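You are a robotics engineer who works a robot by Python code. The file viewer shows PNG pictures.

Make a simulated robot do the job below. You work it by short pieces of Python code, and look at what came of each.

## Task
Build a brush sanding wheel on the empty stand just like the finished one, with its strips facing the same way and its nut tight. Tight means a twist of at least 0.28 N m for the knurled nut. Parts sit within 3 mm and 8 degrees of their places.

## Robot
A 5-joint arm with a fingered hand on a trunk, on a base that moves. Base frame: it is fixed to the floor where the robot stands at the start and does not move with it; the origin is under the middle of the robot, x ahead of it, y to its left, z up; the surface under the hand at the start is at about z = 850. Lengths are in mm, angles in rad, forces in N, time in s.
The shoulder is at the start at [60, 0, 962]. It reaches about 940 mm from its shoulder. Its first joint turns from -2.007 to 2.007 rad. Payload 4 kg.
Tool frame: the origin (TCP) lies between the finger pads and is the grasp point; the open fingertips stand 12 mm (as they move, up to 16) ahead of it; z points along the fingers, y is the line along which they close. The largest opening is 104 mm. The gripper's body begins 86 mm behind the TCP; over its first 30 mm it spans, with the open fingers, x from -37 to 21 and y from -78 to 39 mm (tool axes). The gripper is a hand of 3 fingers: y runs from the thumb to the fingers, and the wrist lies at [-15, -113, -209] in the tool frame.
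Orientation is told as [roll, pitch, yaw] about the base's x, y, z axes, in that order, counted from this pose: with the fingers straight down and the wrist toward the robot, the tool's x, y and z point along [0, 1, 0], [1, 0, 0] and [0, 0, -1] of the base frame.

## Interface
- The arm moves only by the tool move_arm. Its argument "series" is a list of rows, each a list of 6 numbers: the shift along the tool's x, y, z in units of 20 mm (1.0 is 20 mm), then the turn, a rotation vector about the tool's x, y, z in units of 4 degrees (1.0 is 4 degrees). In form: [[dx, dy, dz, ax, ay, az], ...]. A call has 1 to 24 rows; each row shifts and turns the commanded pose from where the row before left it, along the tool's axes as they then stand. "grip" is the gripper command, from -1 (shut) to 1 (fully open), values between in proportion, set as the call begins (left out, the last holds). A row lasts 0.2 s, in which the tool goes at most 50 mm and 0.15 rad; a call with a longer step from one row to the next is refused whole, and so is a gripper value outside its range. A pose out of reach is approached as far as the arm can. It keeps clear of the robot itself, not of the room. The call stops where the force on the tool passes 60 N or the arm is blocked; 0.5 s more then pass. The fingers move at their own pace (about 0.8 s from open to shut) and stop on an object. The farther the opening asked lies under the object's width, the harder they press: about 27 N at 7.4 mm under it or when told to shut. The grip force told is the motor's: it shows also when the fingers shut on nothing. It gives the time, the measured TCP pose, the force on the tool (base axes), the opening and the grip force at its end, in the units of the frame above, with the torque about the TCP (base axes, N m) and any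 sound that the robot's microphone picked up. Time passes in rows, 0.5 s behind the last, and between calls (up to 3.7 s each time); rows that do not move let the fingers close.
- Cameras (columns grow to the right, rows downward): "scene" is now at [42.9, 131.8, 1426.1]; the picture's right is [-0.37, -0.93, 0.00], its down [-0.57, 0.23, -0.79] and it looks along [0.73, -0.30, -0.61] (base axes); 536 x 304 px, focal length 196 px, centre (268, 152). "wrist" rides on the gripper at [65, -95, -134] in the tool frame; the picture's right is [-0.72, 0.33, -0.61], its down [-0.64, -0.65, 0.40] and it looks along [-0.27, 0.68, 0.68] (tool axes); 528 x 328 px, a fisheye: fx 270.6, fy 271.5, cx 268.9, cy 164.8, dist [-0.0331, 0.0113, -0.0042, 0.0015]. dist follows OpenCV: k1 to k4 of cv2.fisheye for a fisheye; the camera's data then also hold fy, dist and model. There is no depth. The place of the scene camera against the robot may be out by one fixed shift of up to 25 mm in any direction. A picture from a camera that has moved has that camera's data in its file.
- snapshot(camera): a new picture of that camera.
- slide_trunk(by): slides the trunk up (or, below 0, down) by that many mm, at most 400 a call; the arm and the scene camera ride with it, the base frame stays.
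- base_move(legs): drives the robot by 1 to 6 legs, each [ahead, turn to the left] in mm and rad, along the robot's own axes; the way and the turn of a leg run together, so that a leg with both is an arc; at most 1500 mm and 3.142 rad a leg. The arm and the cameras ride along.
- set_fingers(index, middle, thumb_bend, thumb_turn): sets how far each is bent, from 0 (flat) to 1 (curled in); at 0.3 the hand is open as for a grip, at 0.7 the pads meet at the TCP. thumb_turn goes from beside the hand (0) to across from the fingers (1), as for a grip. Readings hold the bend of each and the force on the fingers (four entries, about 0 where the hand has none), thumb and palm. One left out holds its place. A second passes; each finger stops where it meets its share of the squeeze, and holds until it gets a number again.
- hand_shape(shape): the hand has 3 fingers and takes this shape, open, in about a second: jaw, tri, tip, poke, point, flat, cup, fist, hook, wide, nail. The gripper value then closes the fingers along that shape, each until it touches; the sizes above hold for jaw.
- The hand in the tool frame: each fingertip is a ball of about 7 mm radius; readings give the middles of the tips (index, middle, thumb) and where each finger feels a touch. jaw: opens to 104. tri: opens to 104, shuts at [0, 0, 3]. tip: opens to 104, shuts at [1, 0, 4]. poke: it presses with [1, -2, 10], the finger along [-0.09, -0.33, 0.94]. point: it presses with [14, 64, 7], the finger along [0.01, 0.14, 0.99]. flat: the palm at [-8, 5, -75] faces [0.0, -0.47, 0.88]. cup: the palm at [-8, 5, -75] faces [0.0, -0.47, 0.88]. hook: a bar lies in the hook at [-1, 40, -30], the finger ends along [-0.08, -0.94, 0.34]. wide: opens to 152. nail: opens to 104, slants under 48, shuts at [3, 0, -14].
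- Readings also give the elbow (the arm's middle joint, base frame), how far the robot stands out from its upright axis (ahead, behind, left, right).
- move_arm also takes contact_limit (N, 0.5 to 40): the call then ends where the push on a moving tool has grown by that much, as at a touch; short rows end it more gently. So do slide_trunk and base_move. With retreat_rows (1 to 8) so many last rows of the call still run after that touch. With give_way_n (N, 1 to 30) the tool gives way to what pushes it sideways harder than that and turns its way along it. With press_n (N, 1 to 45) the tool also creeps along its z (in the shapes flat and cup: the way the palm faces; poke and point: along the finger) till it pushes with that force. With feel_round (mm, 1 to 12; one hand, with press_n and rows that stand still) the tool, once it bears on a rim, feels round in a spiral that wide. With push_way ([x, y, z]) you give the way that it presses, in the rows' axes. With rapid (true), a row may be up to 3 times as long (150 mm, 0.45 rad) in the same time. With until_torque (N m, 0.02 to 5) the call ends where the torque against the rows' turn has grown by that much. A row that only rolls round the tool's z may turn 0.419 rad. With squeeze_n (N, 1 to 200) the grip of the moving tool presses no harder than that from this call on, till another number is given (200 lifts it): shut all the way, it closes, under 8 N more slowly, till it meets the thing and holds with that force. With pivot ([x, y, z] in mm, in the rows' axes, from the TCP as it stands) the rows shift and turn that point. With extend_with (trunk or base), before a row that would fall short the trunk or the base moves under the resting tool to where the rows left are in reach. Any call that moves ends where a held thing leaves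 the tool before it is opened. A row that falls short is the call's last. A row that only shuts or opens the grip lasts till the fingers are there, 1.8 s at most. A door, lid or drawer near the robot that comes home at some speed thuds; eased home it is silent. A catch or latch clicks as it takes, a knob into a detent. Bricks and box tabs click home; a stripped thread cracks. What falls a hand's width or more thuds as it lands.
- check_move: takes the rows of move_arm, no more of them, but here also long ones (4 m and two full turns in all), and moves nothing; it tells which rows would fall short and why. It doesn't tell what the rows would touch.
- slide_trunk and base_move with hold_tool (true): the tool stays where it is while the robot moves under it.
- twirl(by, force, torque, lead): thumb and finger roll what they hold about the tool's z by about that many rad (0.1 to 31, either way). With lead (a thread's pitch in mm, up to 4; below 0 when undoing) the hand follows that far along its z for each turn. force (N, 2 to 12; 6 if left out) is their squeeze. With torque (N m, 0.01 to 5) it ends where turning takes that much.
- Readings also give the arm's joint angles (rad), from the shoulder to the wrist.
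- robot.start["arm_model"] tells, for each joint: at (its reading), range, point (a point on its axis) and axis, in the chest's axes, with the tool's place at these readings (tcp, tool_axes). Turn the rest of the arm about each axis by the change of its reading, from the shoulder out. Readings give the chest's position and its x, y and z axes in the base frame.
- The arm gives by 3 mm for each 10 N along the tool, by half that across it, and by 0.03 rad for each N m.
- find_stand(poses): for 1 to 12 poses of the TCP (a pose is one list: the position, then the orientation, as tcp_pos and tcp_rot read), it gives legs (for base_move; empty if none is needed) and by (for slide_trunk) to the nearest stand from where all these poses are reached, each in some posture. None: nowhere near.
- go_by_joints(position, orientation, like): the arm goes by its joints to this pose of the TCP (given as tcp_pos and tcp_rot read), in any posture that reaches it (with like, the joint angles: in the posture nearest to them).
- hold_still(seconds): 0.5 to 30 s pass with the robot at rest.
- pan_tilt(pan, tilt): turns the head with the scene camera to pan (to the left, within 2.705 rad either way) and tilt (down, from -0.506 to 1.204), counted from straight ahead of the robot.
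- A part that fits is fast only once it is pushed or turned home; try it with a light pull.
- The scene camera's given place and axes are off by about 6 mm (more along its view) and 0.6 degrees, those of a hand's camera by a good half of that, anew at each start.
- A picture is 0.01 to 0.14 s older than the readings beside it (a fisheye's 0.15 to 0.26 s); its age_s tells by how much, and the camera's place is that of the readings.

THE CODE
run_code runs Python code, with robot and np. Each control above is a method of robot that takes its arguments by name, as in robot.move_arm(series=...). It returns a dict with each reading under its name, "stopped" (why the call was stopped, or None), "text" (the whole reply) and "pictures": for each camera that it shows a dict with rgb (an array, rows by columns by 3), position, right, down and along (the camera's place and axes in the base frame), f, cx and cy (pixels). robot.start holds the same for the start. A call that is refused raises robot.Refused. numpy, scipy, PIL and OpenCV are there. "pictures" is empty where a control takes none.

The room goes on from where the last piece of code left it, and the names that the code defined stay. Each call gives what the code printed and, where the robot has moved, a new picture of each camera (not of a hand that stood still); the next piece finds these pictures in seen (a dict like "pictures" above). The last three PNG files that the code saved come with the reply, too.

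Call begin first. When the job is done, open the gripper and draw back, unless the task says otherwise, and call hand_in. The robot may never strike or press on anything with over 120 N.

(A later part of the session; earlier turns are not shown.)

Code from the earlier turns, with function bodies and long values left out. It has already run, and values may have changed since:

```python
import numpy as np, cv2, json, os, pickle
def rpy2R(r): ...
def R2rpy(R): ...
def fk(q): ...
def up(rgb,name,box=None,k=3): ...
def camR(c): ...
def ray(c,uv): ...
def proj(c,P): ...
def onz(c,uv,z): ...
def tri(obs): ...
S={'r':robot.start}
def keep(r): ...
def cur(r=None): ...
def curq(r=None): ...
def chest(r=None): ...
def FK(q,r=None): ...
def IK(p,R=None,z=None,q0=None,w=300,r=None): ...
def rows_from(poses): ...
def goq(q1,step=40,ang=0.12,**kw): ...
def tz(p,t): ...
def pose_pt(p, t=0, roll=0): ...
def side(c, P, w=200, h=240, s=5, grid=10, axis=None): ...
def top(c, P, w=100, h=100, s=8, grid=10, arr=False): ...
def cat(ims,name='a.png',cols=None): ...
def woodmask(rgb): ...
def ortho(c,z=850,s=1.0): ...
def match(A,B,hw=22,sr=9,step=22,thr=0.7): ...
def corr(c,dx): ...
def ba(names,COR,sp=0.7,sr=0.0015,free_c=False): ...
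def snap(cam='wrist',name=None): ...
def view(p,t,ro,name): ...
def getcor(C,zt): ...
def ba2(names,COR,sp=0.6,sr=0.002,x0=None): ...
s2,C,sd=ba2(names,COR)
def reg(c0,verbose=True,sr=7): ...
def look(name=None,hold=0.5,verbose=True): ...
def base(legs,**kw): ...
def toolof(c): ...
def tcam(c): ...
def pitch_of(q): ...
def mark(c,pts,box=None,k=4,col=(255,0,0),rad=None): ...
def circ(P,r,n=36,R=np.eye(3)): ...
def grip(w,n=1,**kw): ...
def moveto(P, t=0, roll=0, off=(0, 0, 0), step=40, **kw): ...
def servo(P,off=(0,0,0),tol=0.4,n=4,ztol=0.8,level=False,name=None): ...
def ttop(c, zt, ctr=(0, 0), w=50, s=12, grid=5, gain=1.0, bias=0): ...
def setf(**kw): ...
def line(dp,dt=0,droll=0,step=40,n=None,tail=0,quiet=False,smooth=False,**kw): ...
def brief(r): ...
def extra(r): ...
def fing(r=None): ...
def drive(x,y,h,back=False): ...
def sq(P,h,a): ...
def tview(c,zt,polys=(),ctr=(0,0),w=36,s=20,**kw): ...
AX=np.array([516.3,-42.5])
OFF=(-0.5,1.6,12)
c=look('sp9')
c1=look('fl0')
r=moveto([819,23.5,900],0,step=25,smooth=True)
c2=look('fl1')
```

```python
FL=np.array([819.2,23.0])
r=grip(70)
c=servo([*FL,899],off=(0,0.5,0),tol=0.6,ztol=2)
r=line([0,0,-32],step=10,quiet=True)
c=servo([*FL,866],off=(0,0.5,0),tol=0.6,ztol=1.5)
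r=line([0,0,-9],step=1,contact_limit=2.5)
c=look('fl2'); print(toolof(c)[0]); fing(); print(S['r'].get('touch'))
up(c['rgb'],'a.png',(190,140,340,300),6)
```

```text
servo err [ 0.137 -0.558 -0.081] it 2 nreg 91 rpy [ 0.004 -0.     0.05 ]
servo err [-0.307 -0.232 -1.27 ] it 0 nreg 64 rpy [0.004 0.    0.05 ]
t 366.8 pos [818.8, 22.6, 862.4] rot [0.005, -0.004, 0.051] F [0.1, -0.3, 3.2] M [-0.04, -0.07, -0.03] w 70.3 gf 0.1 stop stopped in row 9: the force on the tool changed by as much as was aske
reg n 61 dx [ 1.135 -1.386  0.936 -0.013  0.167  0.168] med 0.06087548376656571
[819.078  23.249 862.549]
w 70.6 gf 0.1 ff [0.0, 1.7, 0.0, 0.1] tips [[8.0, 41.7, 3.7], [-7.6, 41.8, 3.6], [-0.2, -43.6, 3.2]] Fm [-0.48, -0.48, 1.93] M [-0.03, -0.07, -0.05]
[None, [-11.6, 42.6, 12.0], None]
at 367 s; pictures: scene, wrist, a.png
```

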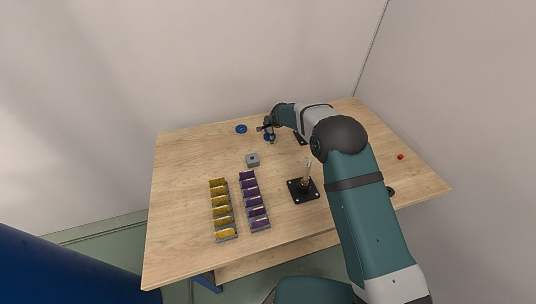

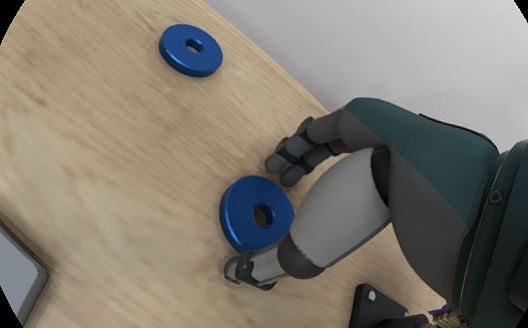

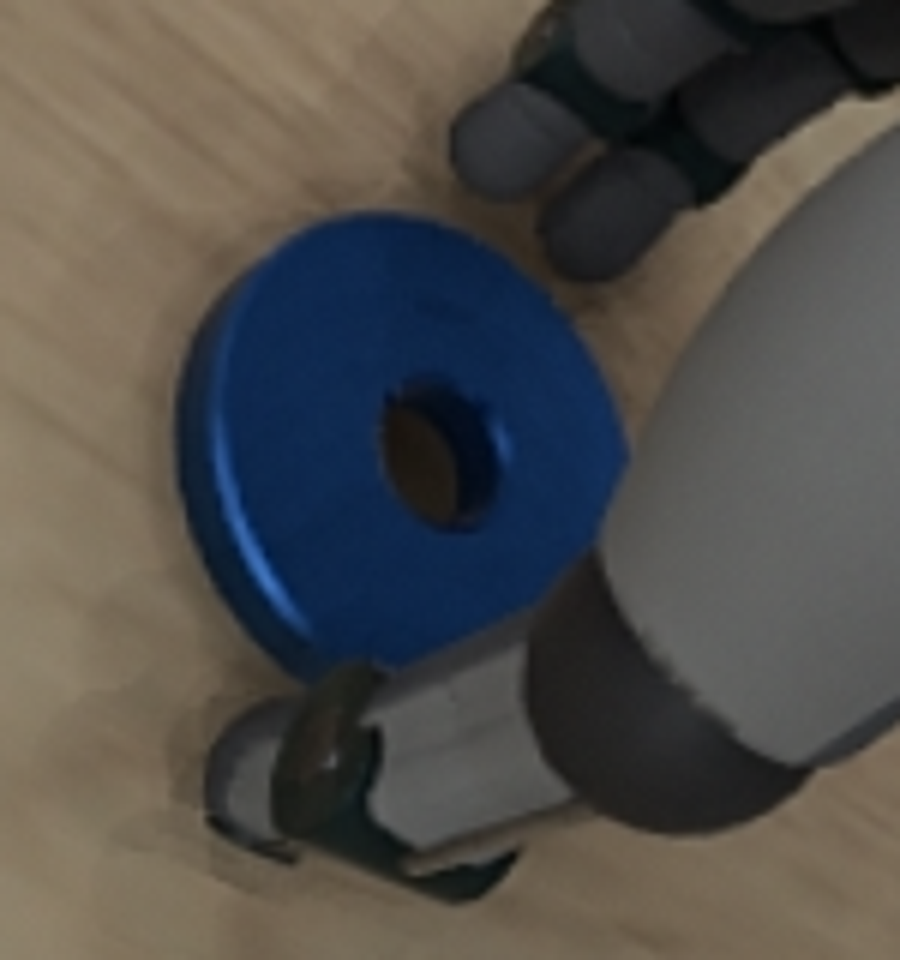

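```python
r=line([0,0,-0.8],n=1,tail=2); fing()
r=grip(0,n=4,squeeze_n=8); keep(robot.hold_still(seconds=1)); fing(); print(S['r'].get('touch'))
c=look('fl3'); print(toolof(c)[0])
r=line([0,0,12],step=3,tail=2); fing(); print(S['r'].get('touch'))
c=look('fl4'); print(toolof(c)[0])
cat([ttop(C['fl3'],3,w=70,s=11),ttop(c,3,w=70,s=11)],'a.png',2)
```

```text
t 367.9 pos [816.5, 22.9, 862.4] rot [0.004, -0.006, 0.05] F [-1.1, -0.7, 3.0] M [-0.04, -0.09, 0.01] w 70.8 gf 0.0 stop 
w 70.8 gf 0.0 ff [0.1, 2.2, 0.0, 0.0] tips [[8.0, 41.7, 3.7], [-8.3, 44.0, 3.7], [-0.2, -43.6, 3.2]] Fm [0.21, 0.05, 2.0] M [-0.04, -0.09, 0.01]
w 51.5 gf 8.2 ff [3.8, 5.5, 8.1, 0.0] tips [[8.6, 30.3, 3.6], [-8.8, 31.6, 4.3], [0.3, -36.6, 3.1]] Fm [0.16, 0.14, 2.2] M [-0.03, -0.08, -0.04]
[[7.1, 25.9, 4.6], [-8.7, 27.6, 6.5], [-0.6, -31.5, 3.6]]
reg n 62 dx [-0.107 -1.704  1.285  0.069 -0.117  0.034] med 0.0528892914578023
[818.099  23.443 862.093]
t 372.2 pos [817.1, 23.7, 873.1] rot [0.005, -0.003, 0.051] F [-0.1, -0.2, -0.5] M [0.02, 0.01, 0.02] w 50.3 gf 8.5 stop 
w 50.3 gf 8.5 ff [4.0, 3.7, 7.6, 0.0] tips [[8.6, 30.3, 3.6], [-8.8, 31.6, 4.3], [1.3, -35.7, 3.1]] Fm [0.18, -0.23, -0.67] M [0.02, 0.01, 0.02]
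[[7.6, 25.7, 4.3], [-6.6, 26.7, 4.1], [0.0, -30.5, 3.2]]
reg n 67 dx [-0.492 -1.269 -0.038 -0.076 -0.013  0.075] med 0.06444666489011297
[818.401  23.73  873.028]
at 373 s; pictures: scene, wrist, a.png
```

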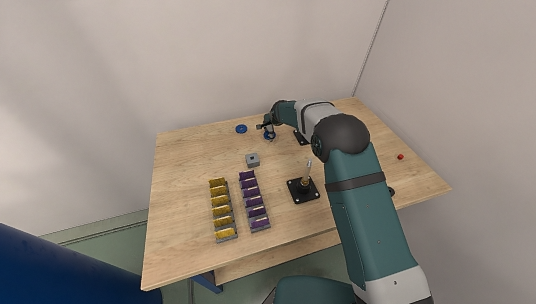

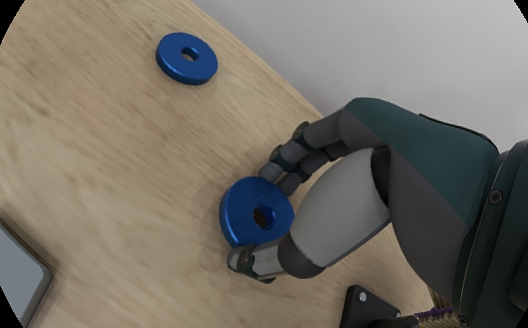

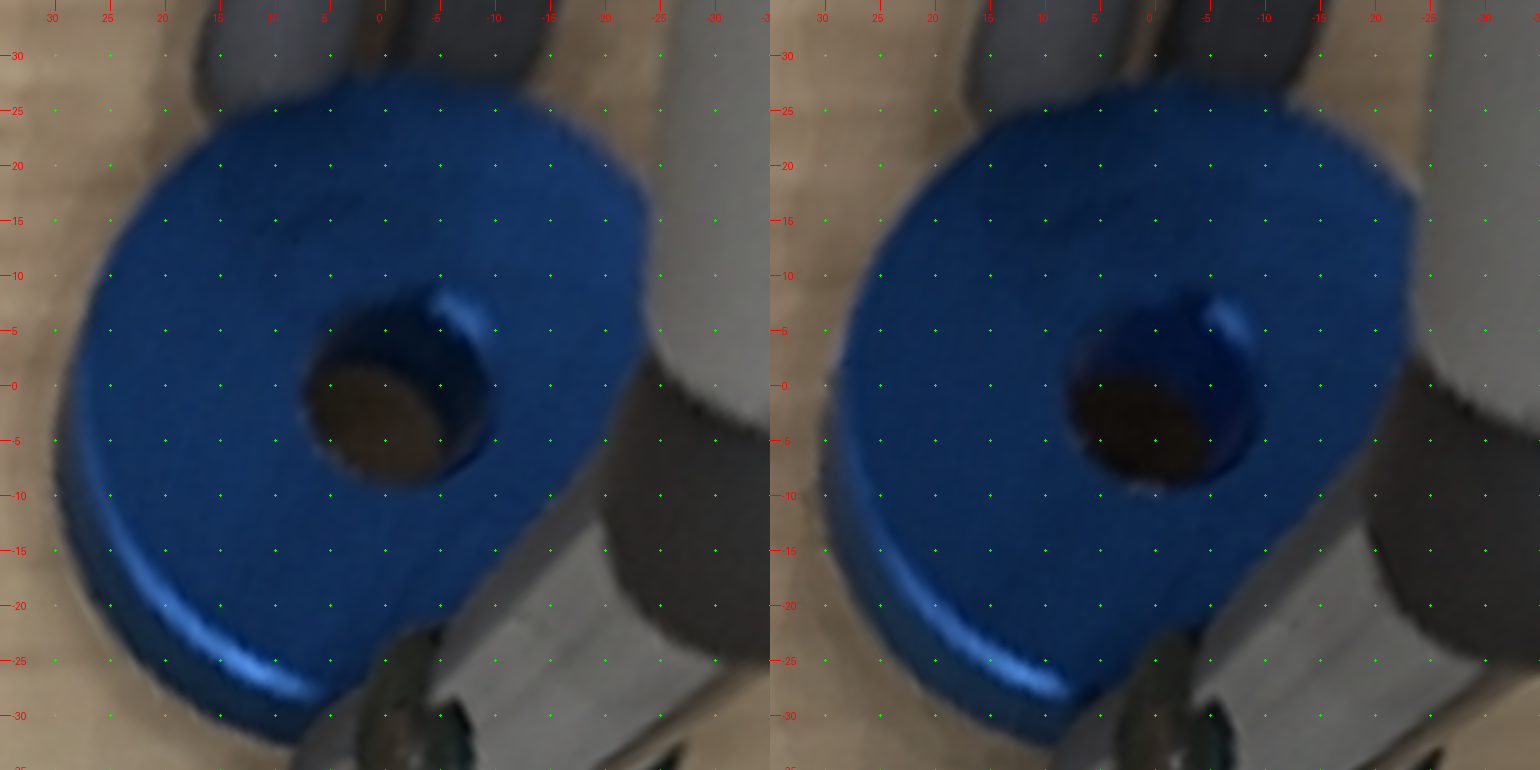

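```python
keep(robot.hold_still(seconds=4)); fing(); c=look('fl5',hold=0,verbose=False)
d=np.abs(np.asarray(c['rgb'],float)-np.asarray(C['fl4']['rgb'],float))[170:260,215:300].mean(); print('diff',d)
assert S['r']['gripper_width']>45
r=moveto([760,15,1062],0,step=25,smooth=True,quiet=True)
OFF=(-0.7,-0.9,11.5)
r=moveto([*AX,1050],0,off=OFF,step=25,smooth=True); fing()
c=servo([*AX,1045],off=OFF,name='fl6',tol=0.6)
cat([ttop(C['fl5'],3,w=70,s=11),tview(c,3,[circ([*AX,1050],8,37)],w=70,s=11)],'a.png',2)
```

```text
w 50.1 gf 7.9 ff [4.2, 3.8, 7.9, 0.0] tips [[8.1, 29.5, 4.3], [-8.8, 31.6, 4.3], [-0.4, -35.5, 2.3]] Fm [-0.09, -0.03, -0.51] M [0.02, 0.02, -0.02]
diff 3.6069716775599128
t 383.5 pos [517.0, -41.6, 1061.0] rot [0.0, 0.001, -0.055] F [0.7, -1.1, -0.7] M [-0.04, -0.03, 0.01] w 50.5 gf 7.6 stop 
w 50.5 gf 7.6 ff [3.8, 4.4, 7.8, 0.1] tips [[8.1, 29.5, 4.3], [-8.2, 31.1, 2.5], [1.2, -37.3, 3.6]] Fm None M [-0.04, -0.03, 0.01]
servo err [-0.005  0.342 -0.641] it 3 nreg 220 rpy [-0.001 -0.    -0.056]
at 387 s; pictures: scene, wrist, a.png
```

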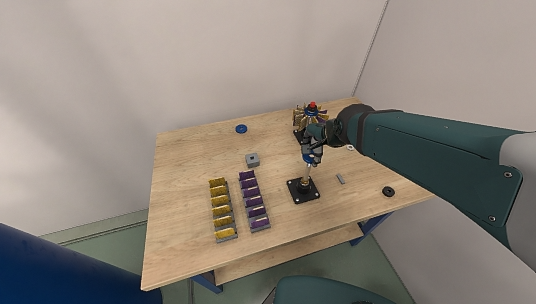

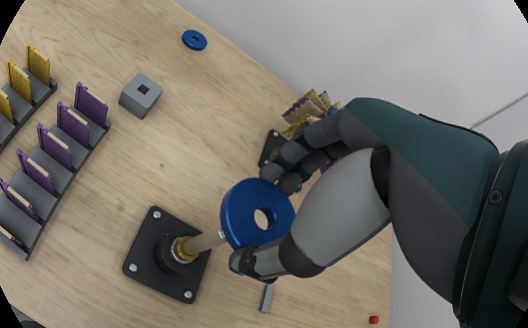

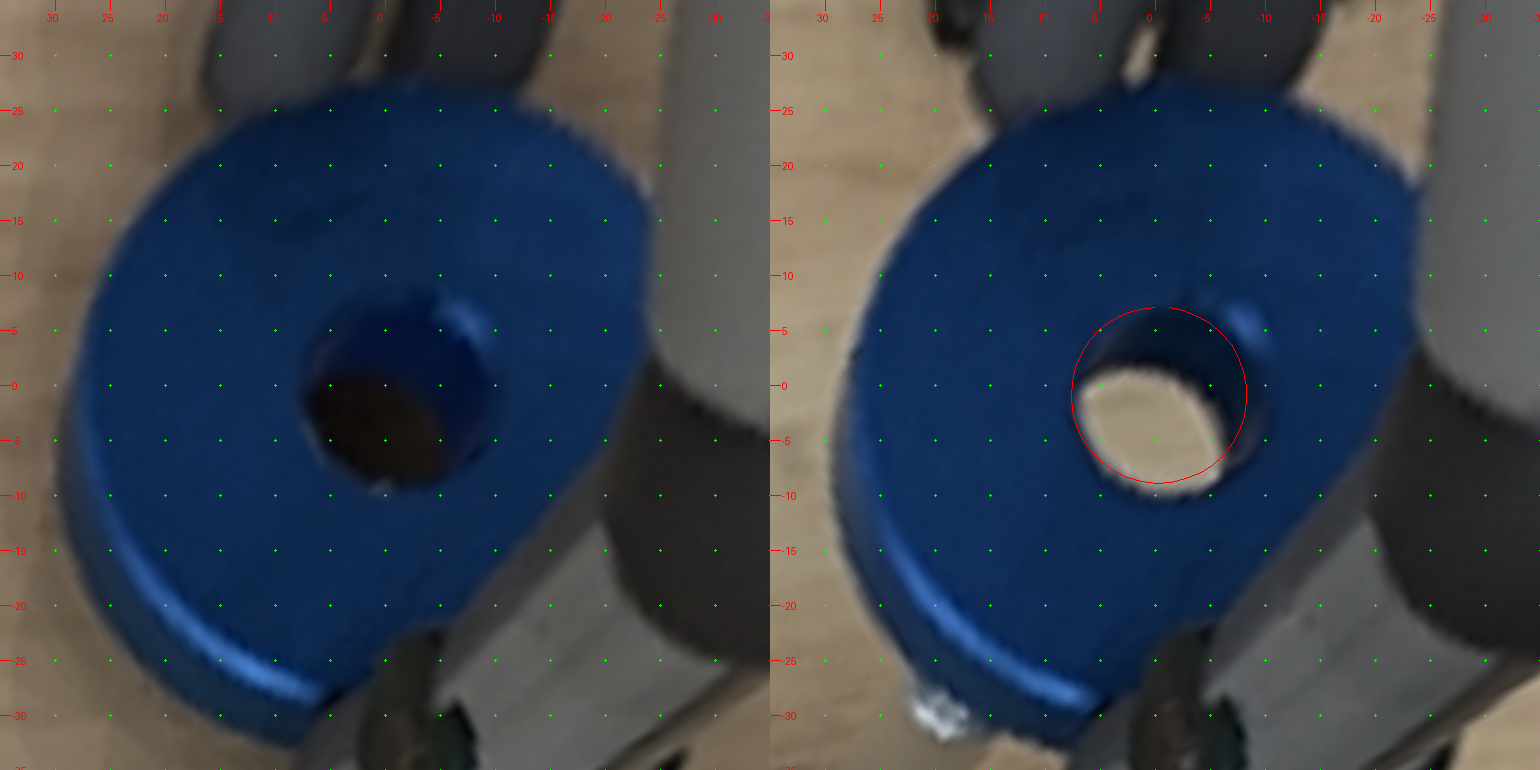

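```python
OFF=(-1.3,-1.3,11.5)
r=line([0,0,-34],step=4,contact_limit=3)
c=servo([*AX,1011],off=OFF,name='fl7',tol=0.4)
r=line([0,0,-16],step=2,contact_limit=3); fing()
if not r['stopped']:
    r=line([0,0,967-cur()[0][2]],step=3,contact_limit=3); fing()
c=look('fl8'); fing(); print(toolof(c)[0])
up(c['rgb'],'a.png',(180,140,340,290),6)
```

```text
t 389.0 pos [517.4, -41.4, 1022.3] rot [0.0, 0.001, -0.055] F [0.8, 0.6, -0.6] M [-0.02, 0.01, 0.02] w 51.0 gf 8.3 stop 
servo err [ 0.392 -0.053 -0.442] it 3 nreg 192 rpy [-0.001  0.    -0.056]
t 394.6 pos [517.2, -40.0, 1007.6] rot [0.0, 0.001, -0.055] F [-0.1, -0.4, -0.5] M [-0.01, 0.02, 0.01] w 50.9 gf 8.3 stop 
w 50.9 gf 8.3 ff [4.4, 3.7, 7.6, 0.0] tips [[8.1, 29.5, 4.3], [-7.8, 31.2, 3.4], [0.1, -36.3, 2.6]] Fm None M [-0.01, 0.02, 0.01]
t 397.8 pos [518.5, -40.5, 966.1] rot [0.0, 0.001, -0.055] F [-0.3, 0.7, -1.5] M [0.01, -0.01, 0.0] w 50.1 gf 8.3 stop 
w 50.1 gf 8.3 ff [4.0, 3.6, 7.5, 0.0] tips [[8.1, 29.5, 4.3], [-7.8, 31.2, 3.4], [0.1, -36.3, 2.6]] Fm None M [0.01, -0.01, 0.0]
reg n 145 dx [ 0.963 -0.976  0.389 -0.139  0.072  0.061] med 0.05102394619137484
w 50.1 gf 8.1 ff [3.9, 3.6, 7.5, 0.0] tips [[8.1, 29.5, 4.3], [-7.8, 31.2, 3.4], [0.1, -36.3, 2.6]] Fm [0.37, -0.19, -1.03] M [0.0, -0.01, 0.0]
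[518.471 -40.83  965.914]
at 398 s; pictures: scene, wrist, a.png
```

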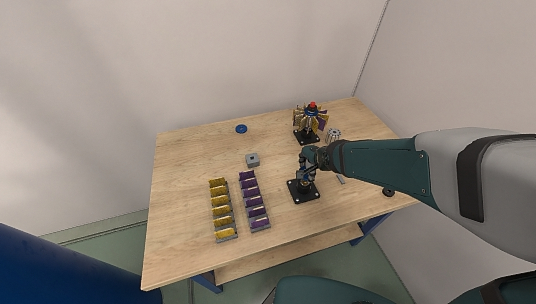

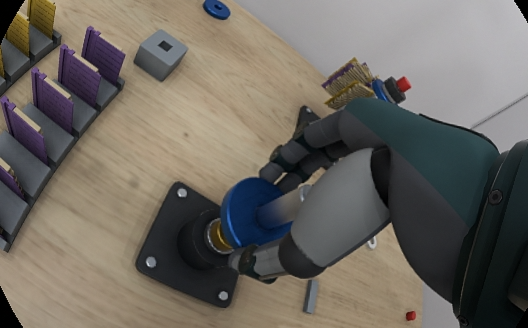

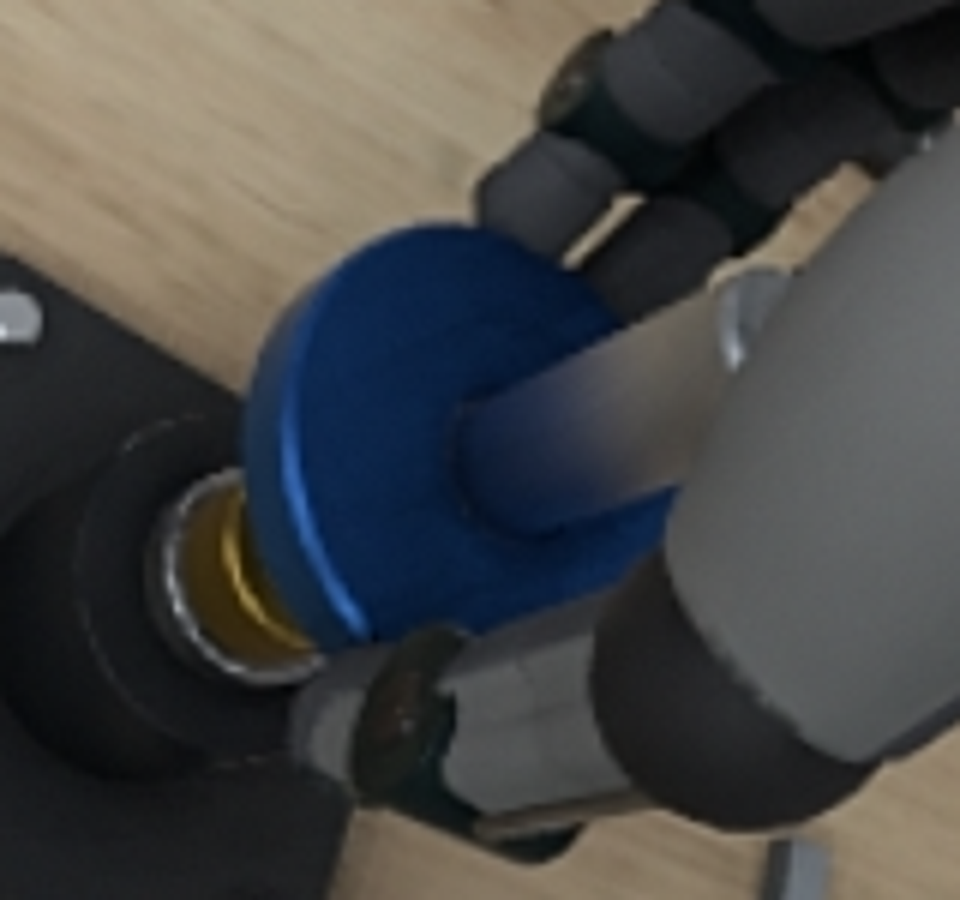

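```python
r=grip(76,n=2)
c=look('fl9',verbose=False)
r=line([0,0,1072-toolof(c)[0][2]],step=15,contact_limit=4)
HB=np.array([812,-290.2])
r=moveto([640,-260,1072],0,step=30,smooth=True,quiet=True)
r=moveto([*HB,990],0,step=25,smooth=True)
c1=look('hb0')
r=moveto([*HB,935],0,step=10,contact_limit=4)
c2=look('hb1')
cat([top(c,[*HB,911.2],66,66,10,5) for c in (c1,c2)]+[up(C['fl9']['rgb'],None,(160,170,290,300),5),up(snap('scene')['rgb'],None,(280,80,390,180),6)],'a.png',2)
```

```text
t 404.7 pos [517.3, -39.9, 1070.2] rot [0.0, 0.001, -0.055] F [0.3, -0.4, -0.2] M [0.0, -0.01, -0.02] w 77.5 gf 0.0 stop 
t 410.7 pos [812.0, -288.8, 990.0] rot [0.004, 0.0, -0.373] F [-0.1, 0.1, 0.0] M [0.01, 0.03, 0.02] w 77.6 gf 0.0 stop 
reg n 45 dx [ 0.387 -0.32   0.638 -0.005  0.226  0.031] med 0.05838599840836877
t 413.8 pos [811.3, -291.0, 934.2] rot [0.001, -0.001, -0.363] F [0.8, -0.4, 1.0] M [0.05, -0.01, 0.01] w 77.6 gf 0.0 stop 
reg n 31 dx [ 0.091 -0.017  0.938 -0.025  0.019  0.162] med 0.049657052444501915
at 414 s; pictures: scene, wrist, a.png
```

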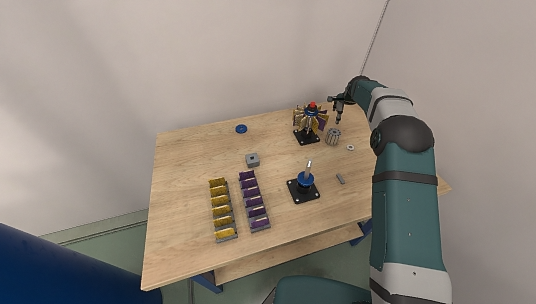

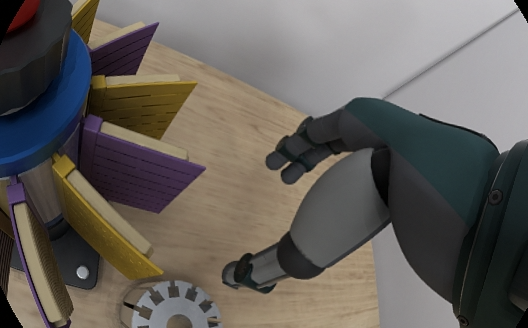

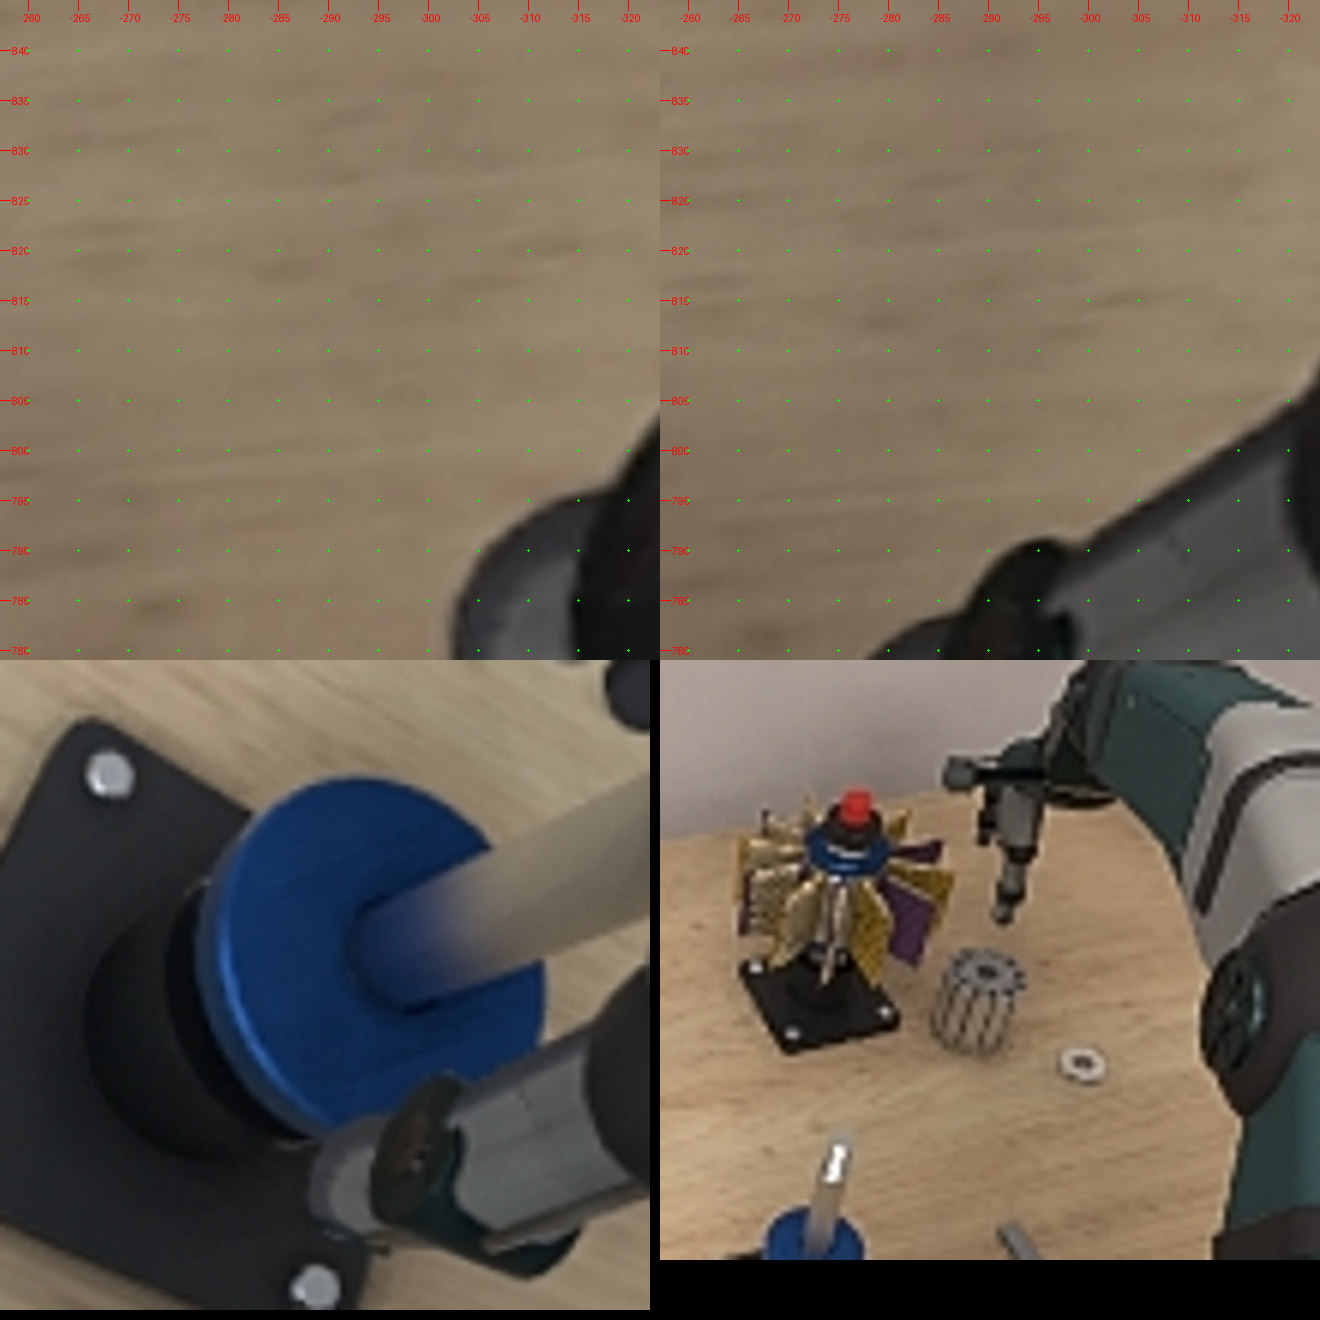

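```python
print(onz(c2,(179,325),911.2))
print(sorted(os.listdir('pics'))[-12:], len(os.listdir('pics')))
r=line([0,0,70],step=20,smooth=True,quiet=True)
r=moveto([720,-300,1030],0,step=20,smooth=True)
c1=look('hb2')
up(c1['rgb'],'a.png',None,3)
```

```text
[[ 735.032 -250.085  911.2  ]]
['546_wrist.json', '546_wrist.png', '551_wrist.json', '551_wrist.png', '554_wrist.json', '554_wrist.png', '555_scene.json', '555_scene.png', '556_scene.json', '556_scene.png', '556_wrist.json', '556_wrist.png'] 488
t 417.9 pos [721.0, -299.3, 1030.2] rot [-0.004, -0.006, -0.418] F [0.4, -0.8, 0.7] M [-0.01, 0.01, 0.01] w 77.6 gf 0.0 stop 
reg n 124 dx [ 0.271 -0.475 -0.372 -0.144  0.105  0.315] med 0.058020938729043785
at 418 s; pictures: scene, wrist, a.png
```

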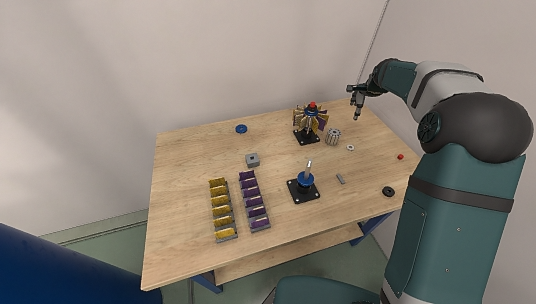

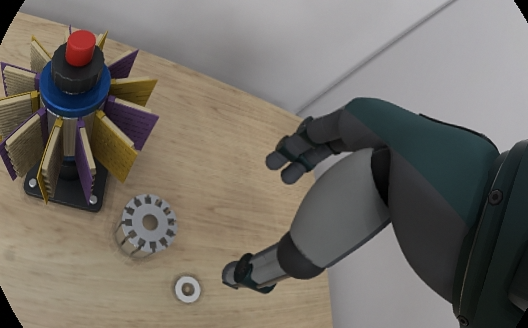

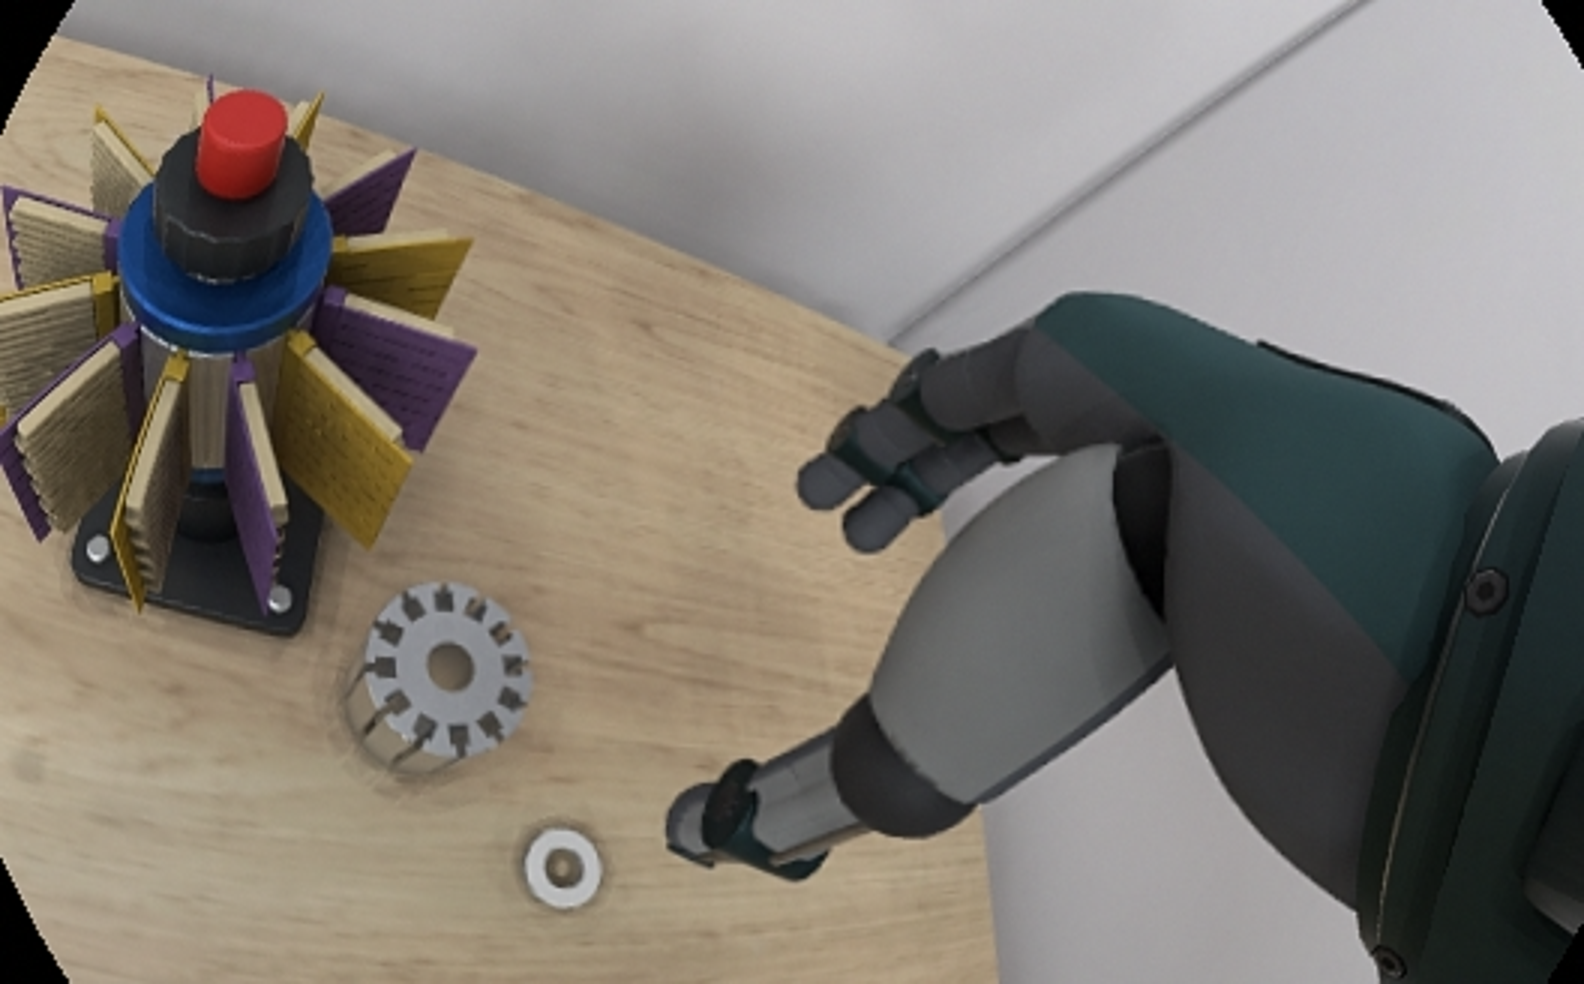

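```python
HB=np.array([735,-250.])
r=moveto([725,-275,975],0,step=15,smooth=True)
c2=look('hb3')
cat([top(c,[*HB,911.2],66,66,10,5) for c in (c1,c2)]+[top(c,[775,-175,990],220,220,3,20) for c in (c1,C['w3'])],'a.png',2)
```

```text
t 420.2 pos [724.8, -276.0, 975.9] rot [0.0, 0.0, -0.389] F [0.9, -0.3, -0.9] M [0.0, 0.01, 0.0] w 77.6 gf 0.0 stop 
reg n 57 dx [ 0.159 -1.39   0.241 -0.048  0.064 -0.091] med 0.0443730342979336
at 421 s; pictures: scene, wrist, a.png
```

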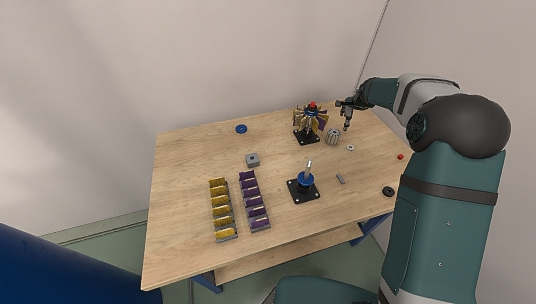

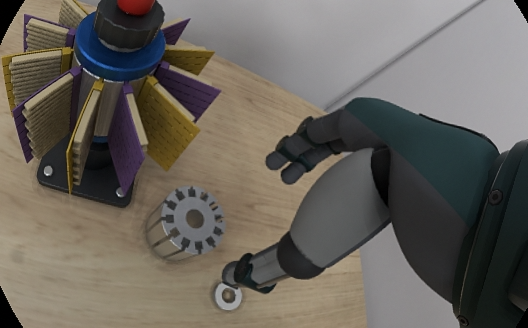

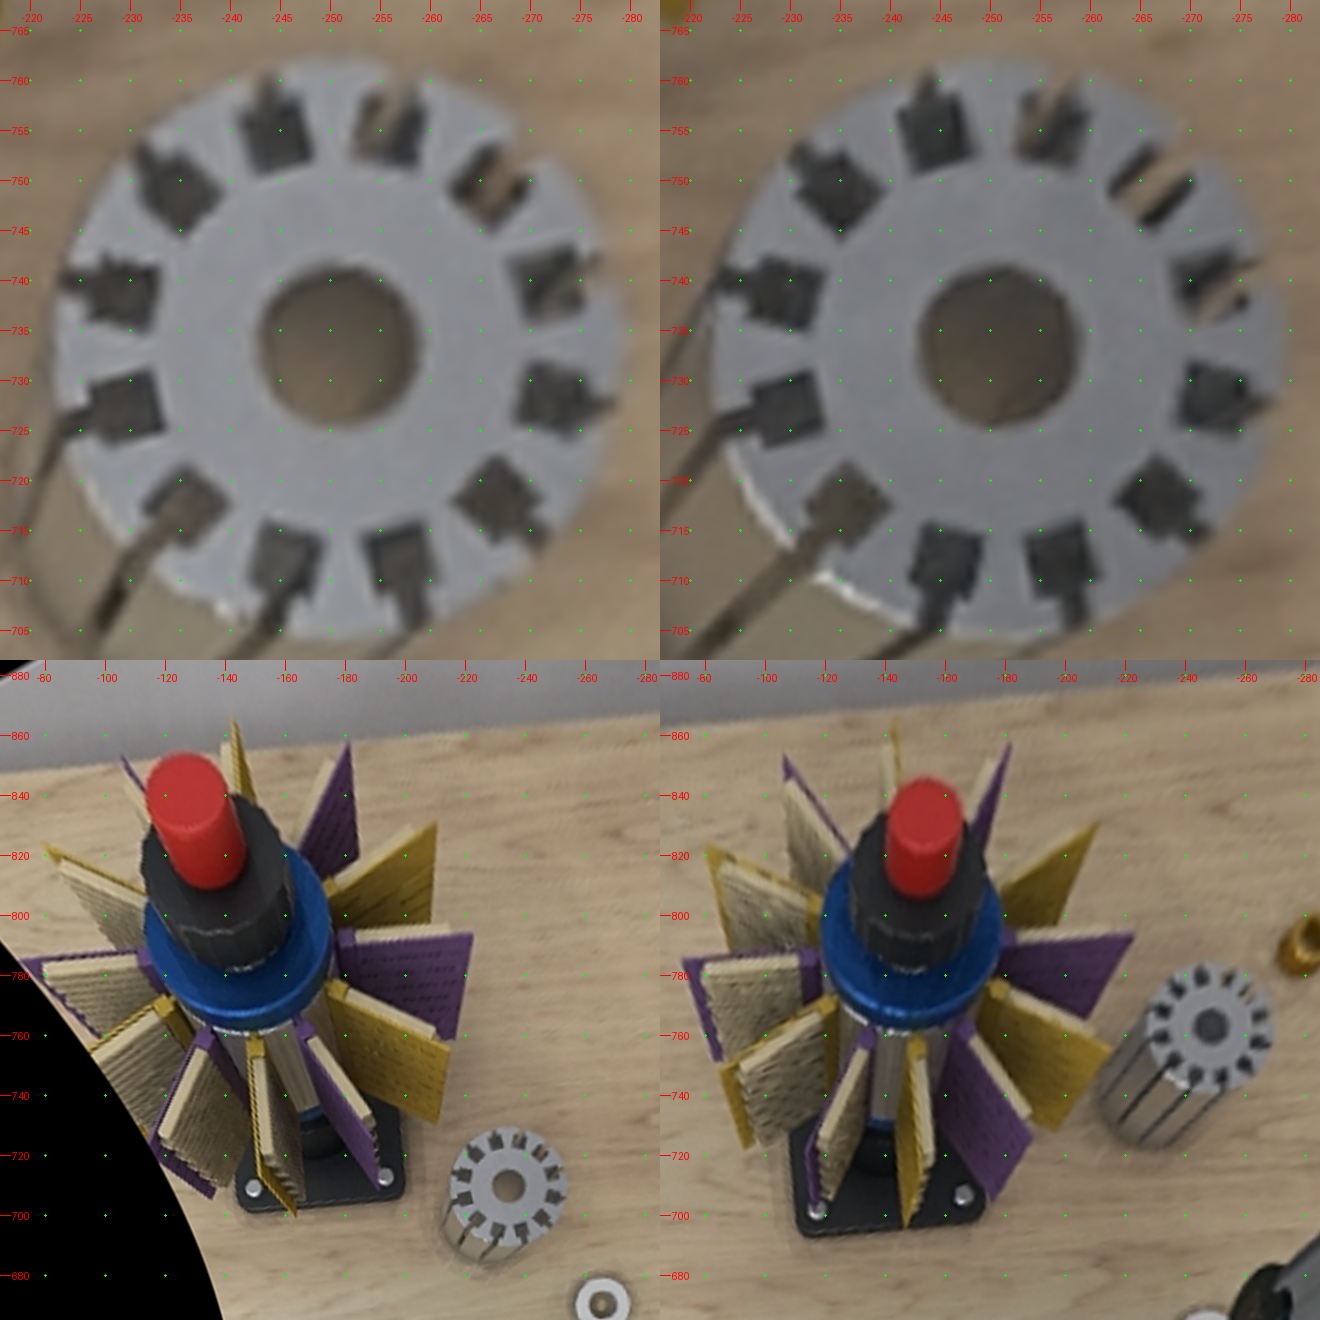

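```python
HB=np.array([733.5,-250.8])
r=grip(72)
r=moveto([*HB,935],0,off=(0,0,0),step=8,contact_limit=3)
c=servo([*HB,932],off=(0,0,0),tol=0.6,ztol=2,name='hb4')
r=line([0,0,-30],step=6,contact_limit=3)
c=servo([*HB,902],off=(0,0,0),tol=0.6,ztol=1.5,name='hb5')
im0=top(c,[*HB,911.2],66,66,10,5)
r=grip(0,n=4,squeeze_n=14); keep(robot.hold_still(seconds=1)); fing(); print(S['r'].get('touch'))
c=look('hb6'); print(toolof(c)[0])
r=line([0,0,12],step=3,tail=2); fing()
c=look('hb7'); print(toolof(c)[0])
zt=toolof(C['hb6'])[0][2]-911.2; print(zt)
cat([im0,ttop(C['hb6'],zt,w=66,s=10),ttop(c,zt,w=66,s=10)],'a.png',2)
```

```text
t 423.9 pos [732.6, -249.5, 936.9] rot [0.001, 0.003, -0.354] F [-0.1, 0.5, 0.3] M [0.0, -0.03, 0.0] w 72.3 gf 0.1 stop 
servo err [0.027 0.161 0.191] it 1 nreg 31 rpy [ 0.001  0.    -0.355]
t 427.2 pos [732.7, -249.6, 902.8] rot [0.001, 0.003, -0.354] F [0.0, 0.8, -0.1] M [0.01, 0.01, 0.0] w 72.3 gf 0.1 stop 
servo err [ 0.005 -0.497  0.243] it 0 nreg 28 rpy [ 0.002  0.001 -0.355]
w 50.3 gf 14.0 ff [6.4, 6.7, 13.3, 0.1] tips [[8.3, 32.0, 4.6], [-8.5, 32.1, 4.0], [-0.1, -34.2, 2.3]] Fm [-0.49, 0.16, 0.1] M [-0.02, -0.03, -0.01]
[[7.0, 27.1, 3.7], [-8.0, 27.6, 3.5], [0.3, -29.1, 3.2]]
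reg n 20 dx [-0.206 -0.169  0.231  0.    -0.128  0.061] med 0.03747310335745624
[ 733.385 -250.253  901.681]
t 432.5 pos [733.5, -251.0, 913.3] rot [0.001, 0.003, -0.354] F [0.6, 0.3, -2.1] M [0.01, -0.02, 0.02] w 50.3 gf 14.2 stop 
w 50.3 gf 14.2 ff [6.4, 6.7, 13.1, 0.0] tips [[8.3, 32.0, 4.6], [-8.5, 32.1, 4.0], [-0.1, -34.2, 2.3]] Fm [-0.03, -0.05, -2.87] M [0.01, -0.02, 0.02]
reg n 32 dx [-0.44  -0.092  0.432 -0.005  0.118  0.23 ] med 0.04252535901625265
[ 734.032 -250.93   913.565]
-9.518500086035374
at 433 s; pictures: scene, wrist, a.png
```

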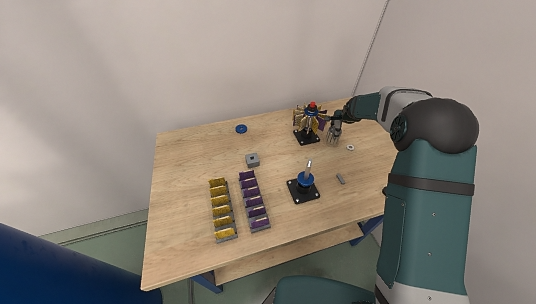

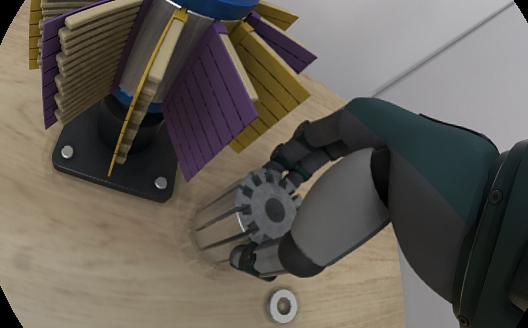

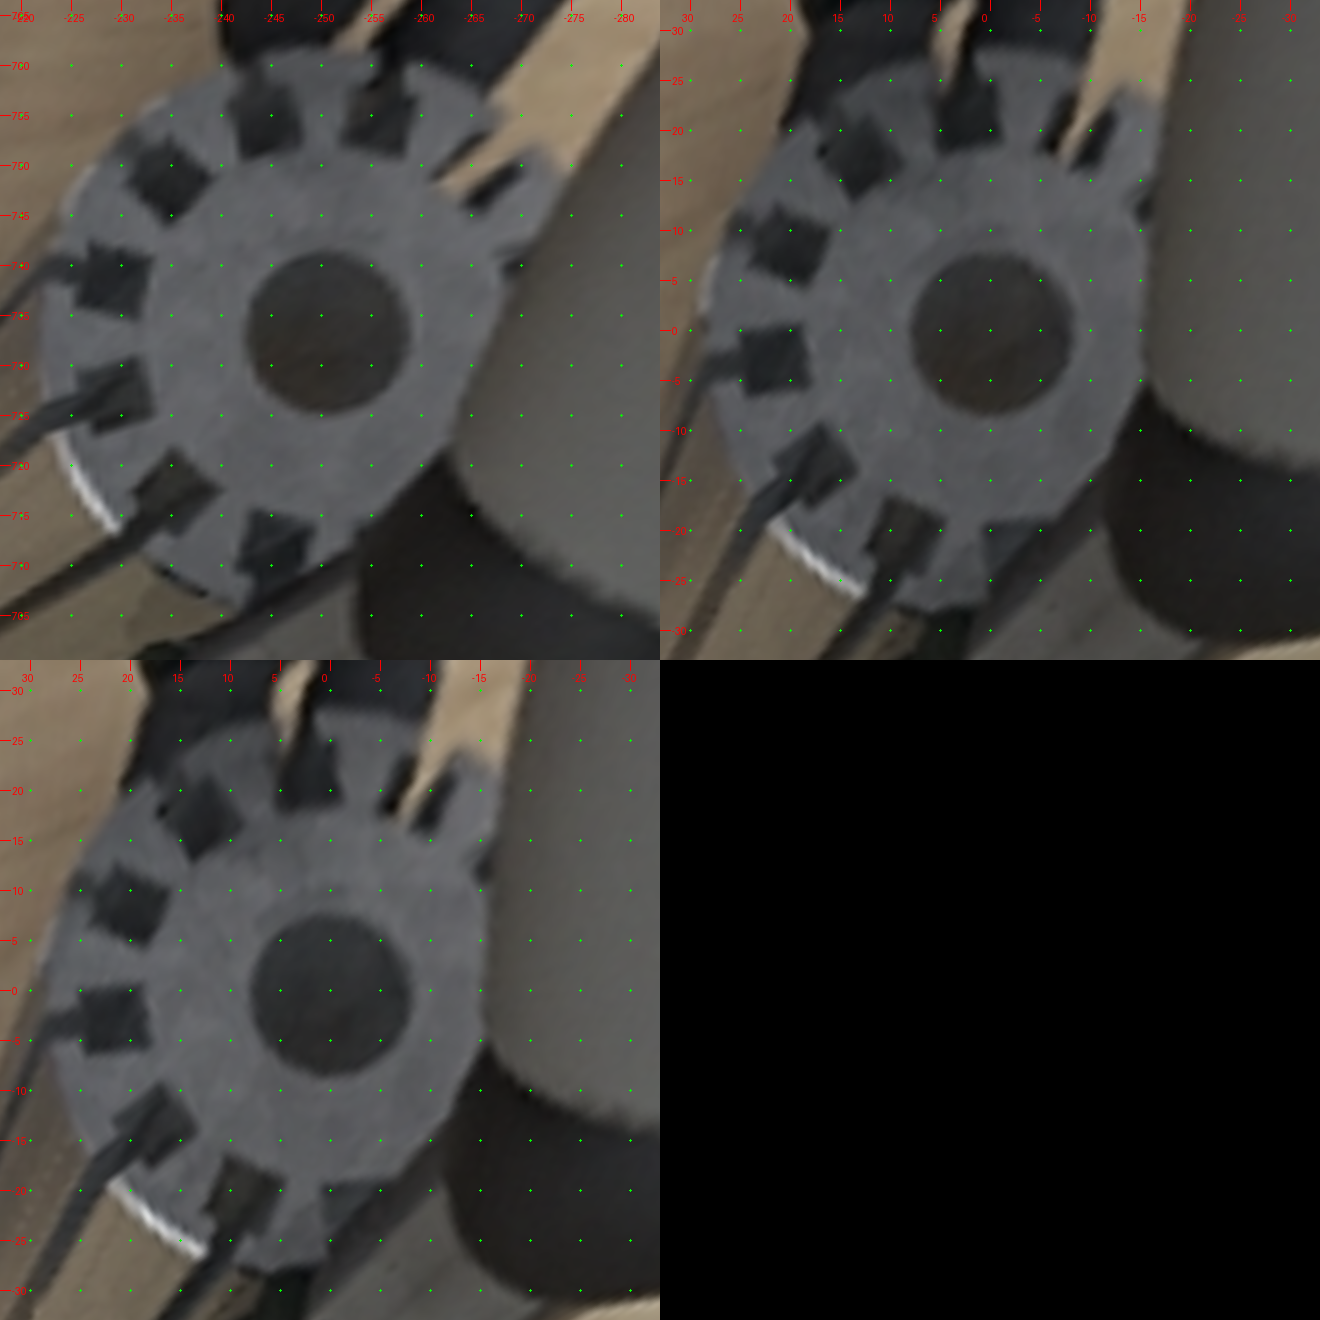

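```python
r=line([-22,-14,12],step=8,smooth=True,quiet=True)
r=moveto([660,-260,1060],0,step=25,smooth=True,quiet=True)
r=moveto([545,-130,1100],0,step=25,smooth=True); fing()
c=look('hb8')
cat([top(c,[*AX,1032.7],30,30,20,5),top(c,[*AX,929.3],75,75,8,5),ttop(c,-9.5,w=66,s=9)],'a.png',3)
```

```text
t 440.0 pos [543.3, -128.1, 1100.4] rot [0.0, 0.001, -0.244] F [-0.3, -0.4, -2.7] M [-0.01, -0.04, 0.04] w 50.4 gf 14.0 stop 
w 50.4 gf 14.0 ff [6.6, 6.8, 13.2, 0.0] tips [[8.3, 32.0, 4.6], [-8.5, 32.1, 4.0], [-0.1, -34.2, 2.3]] Fm None M [-0.01, -0.04, 0.04]
reg n 293 dx [-0.177 -0.08  -0.046  0.053 -0.146 -0.047] med 0.065702167648368
at 440 s; pictures: scene, wrist, a.png
```

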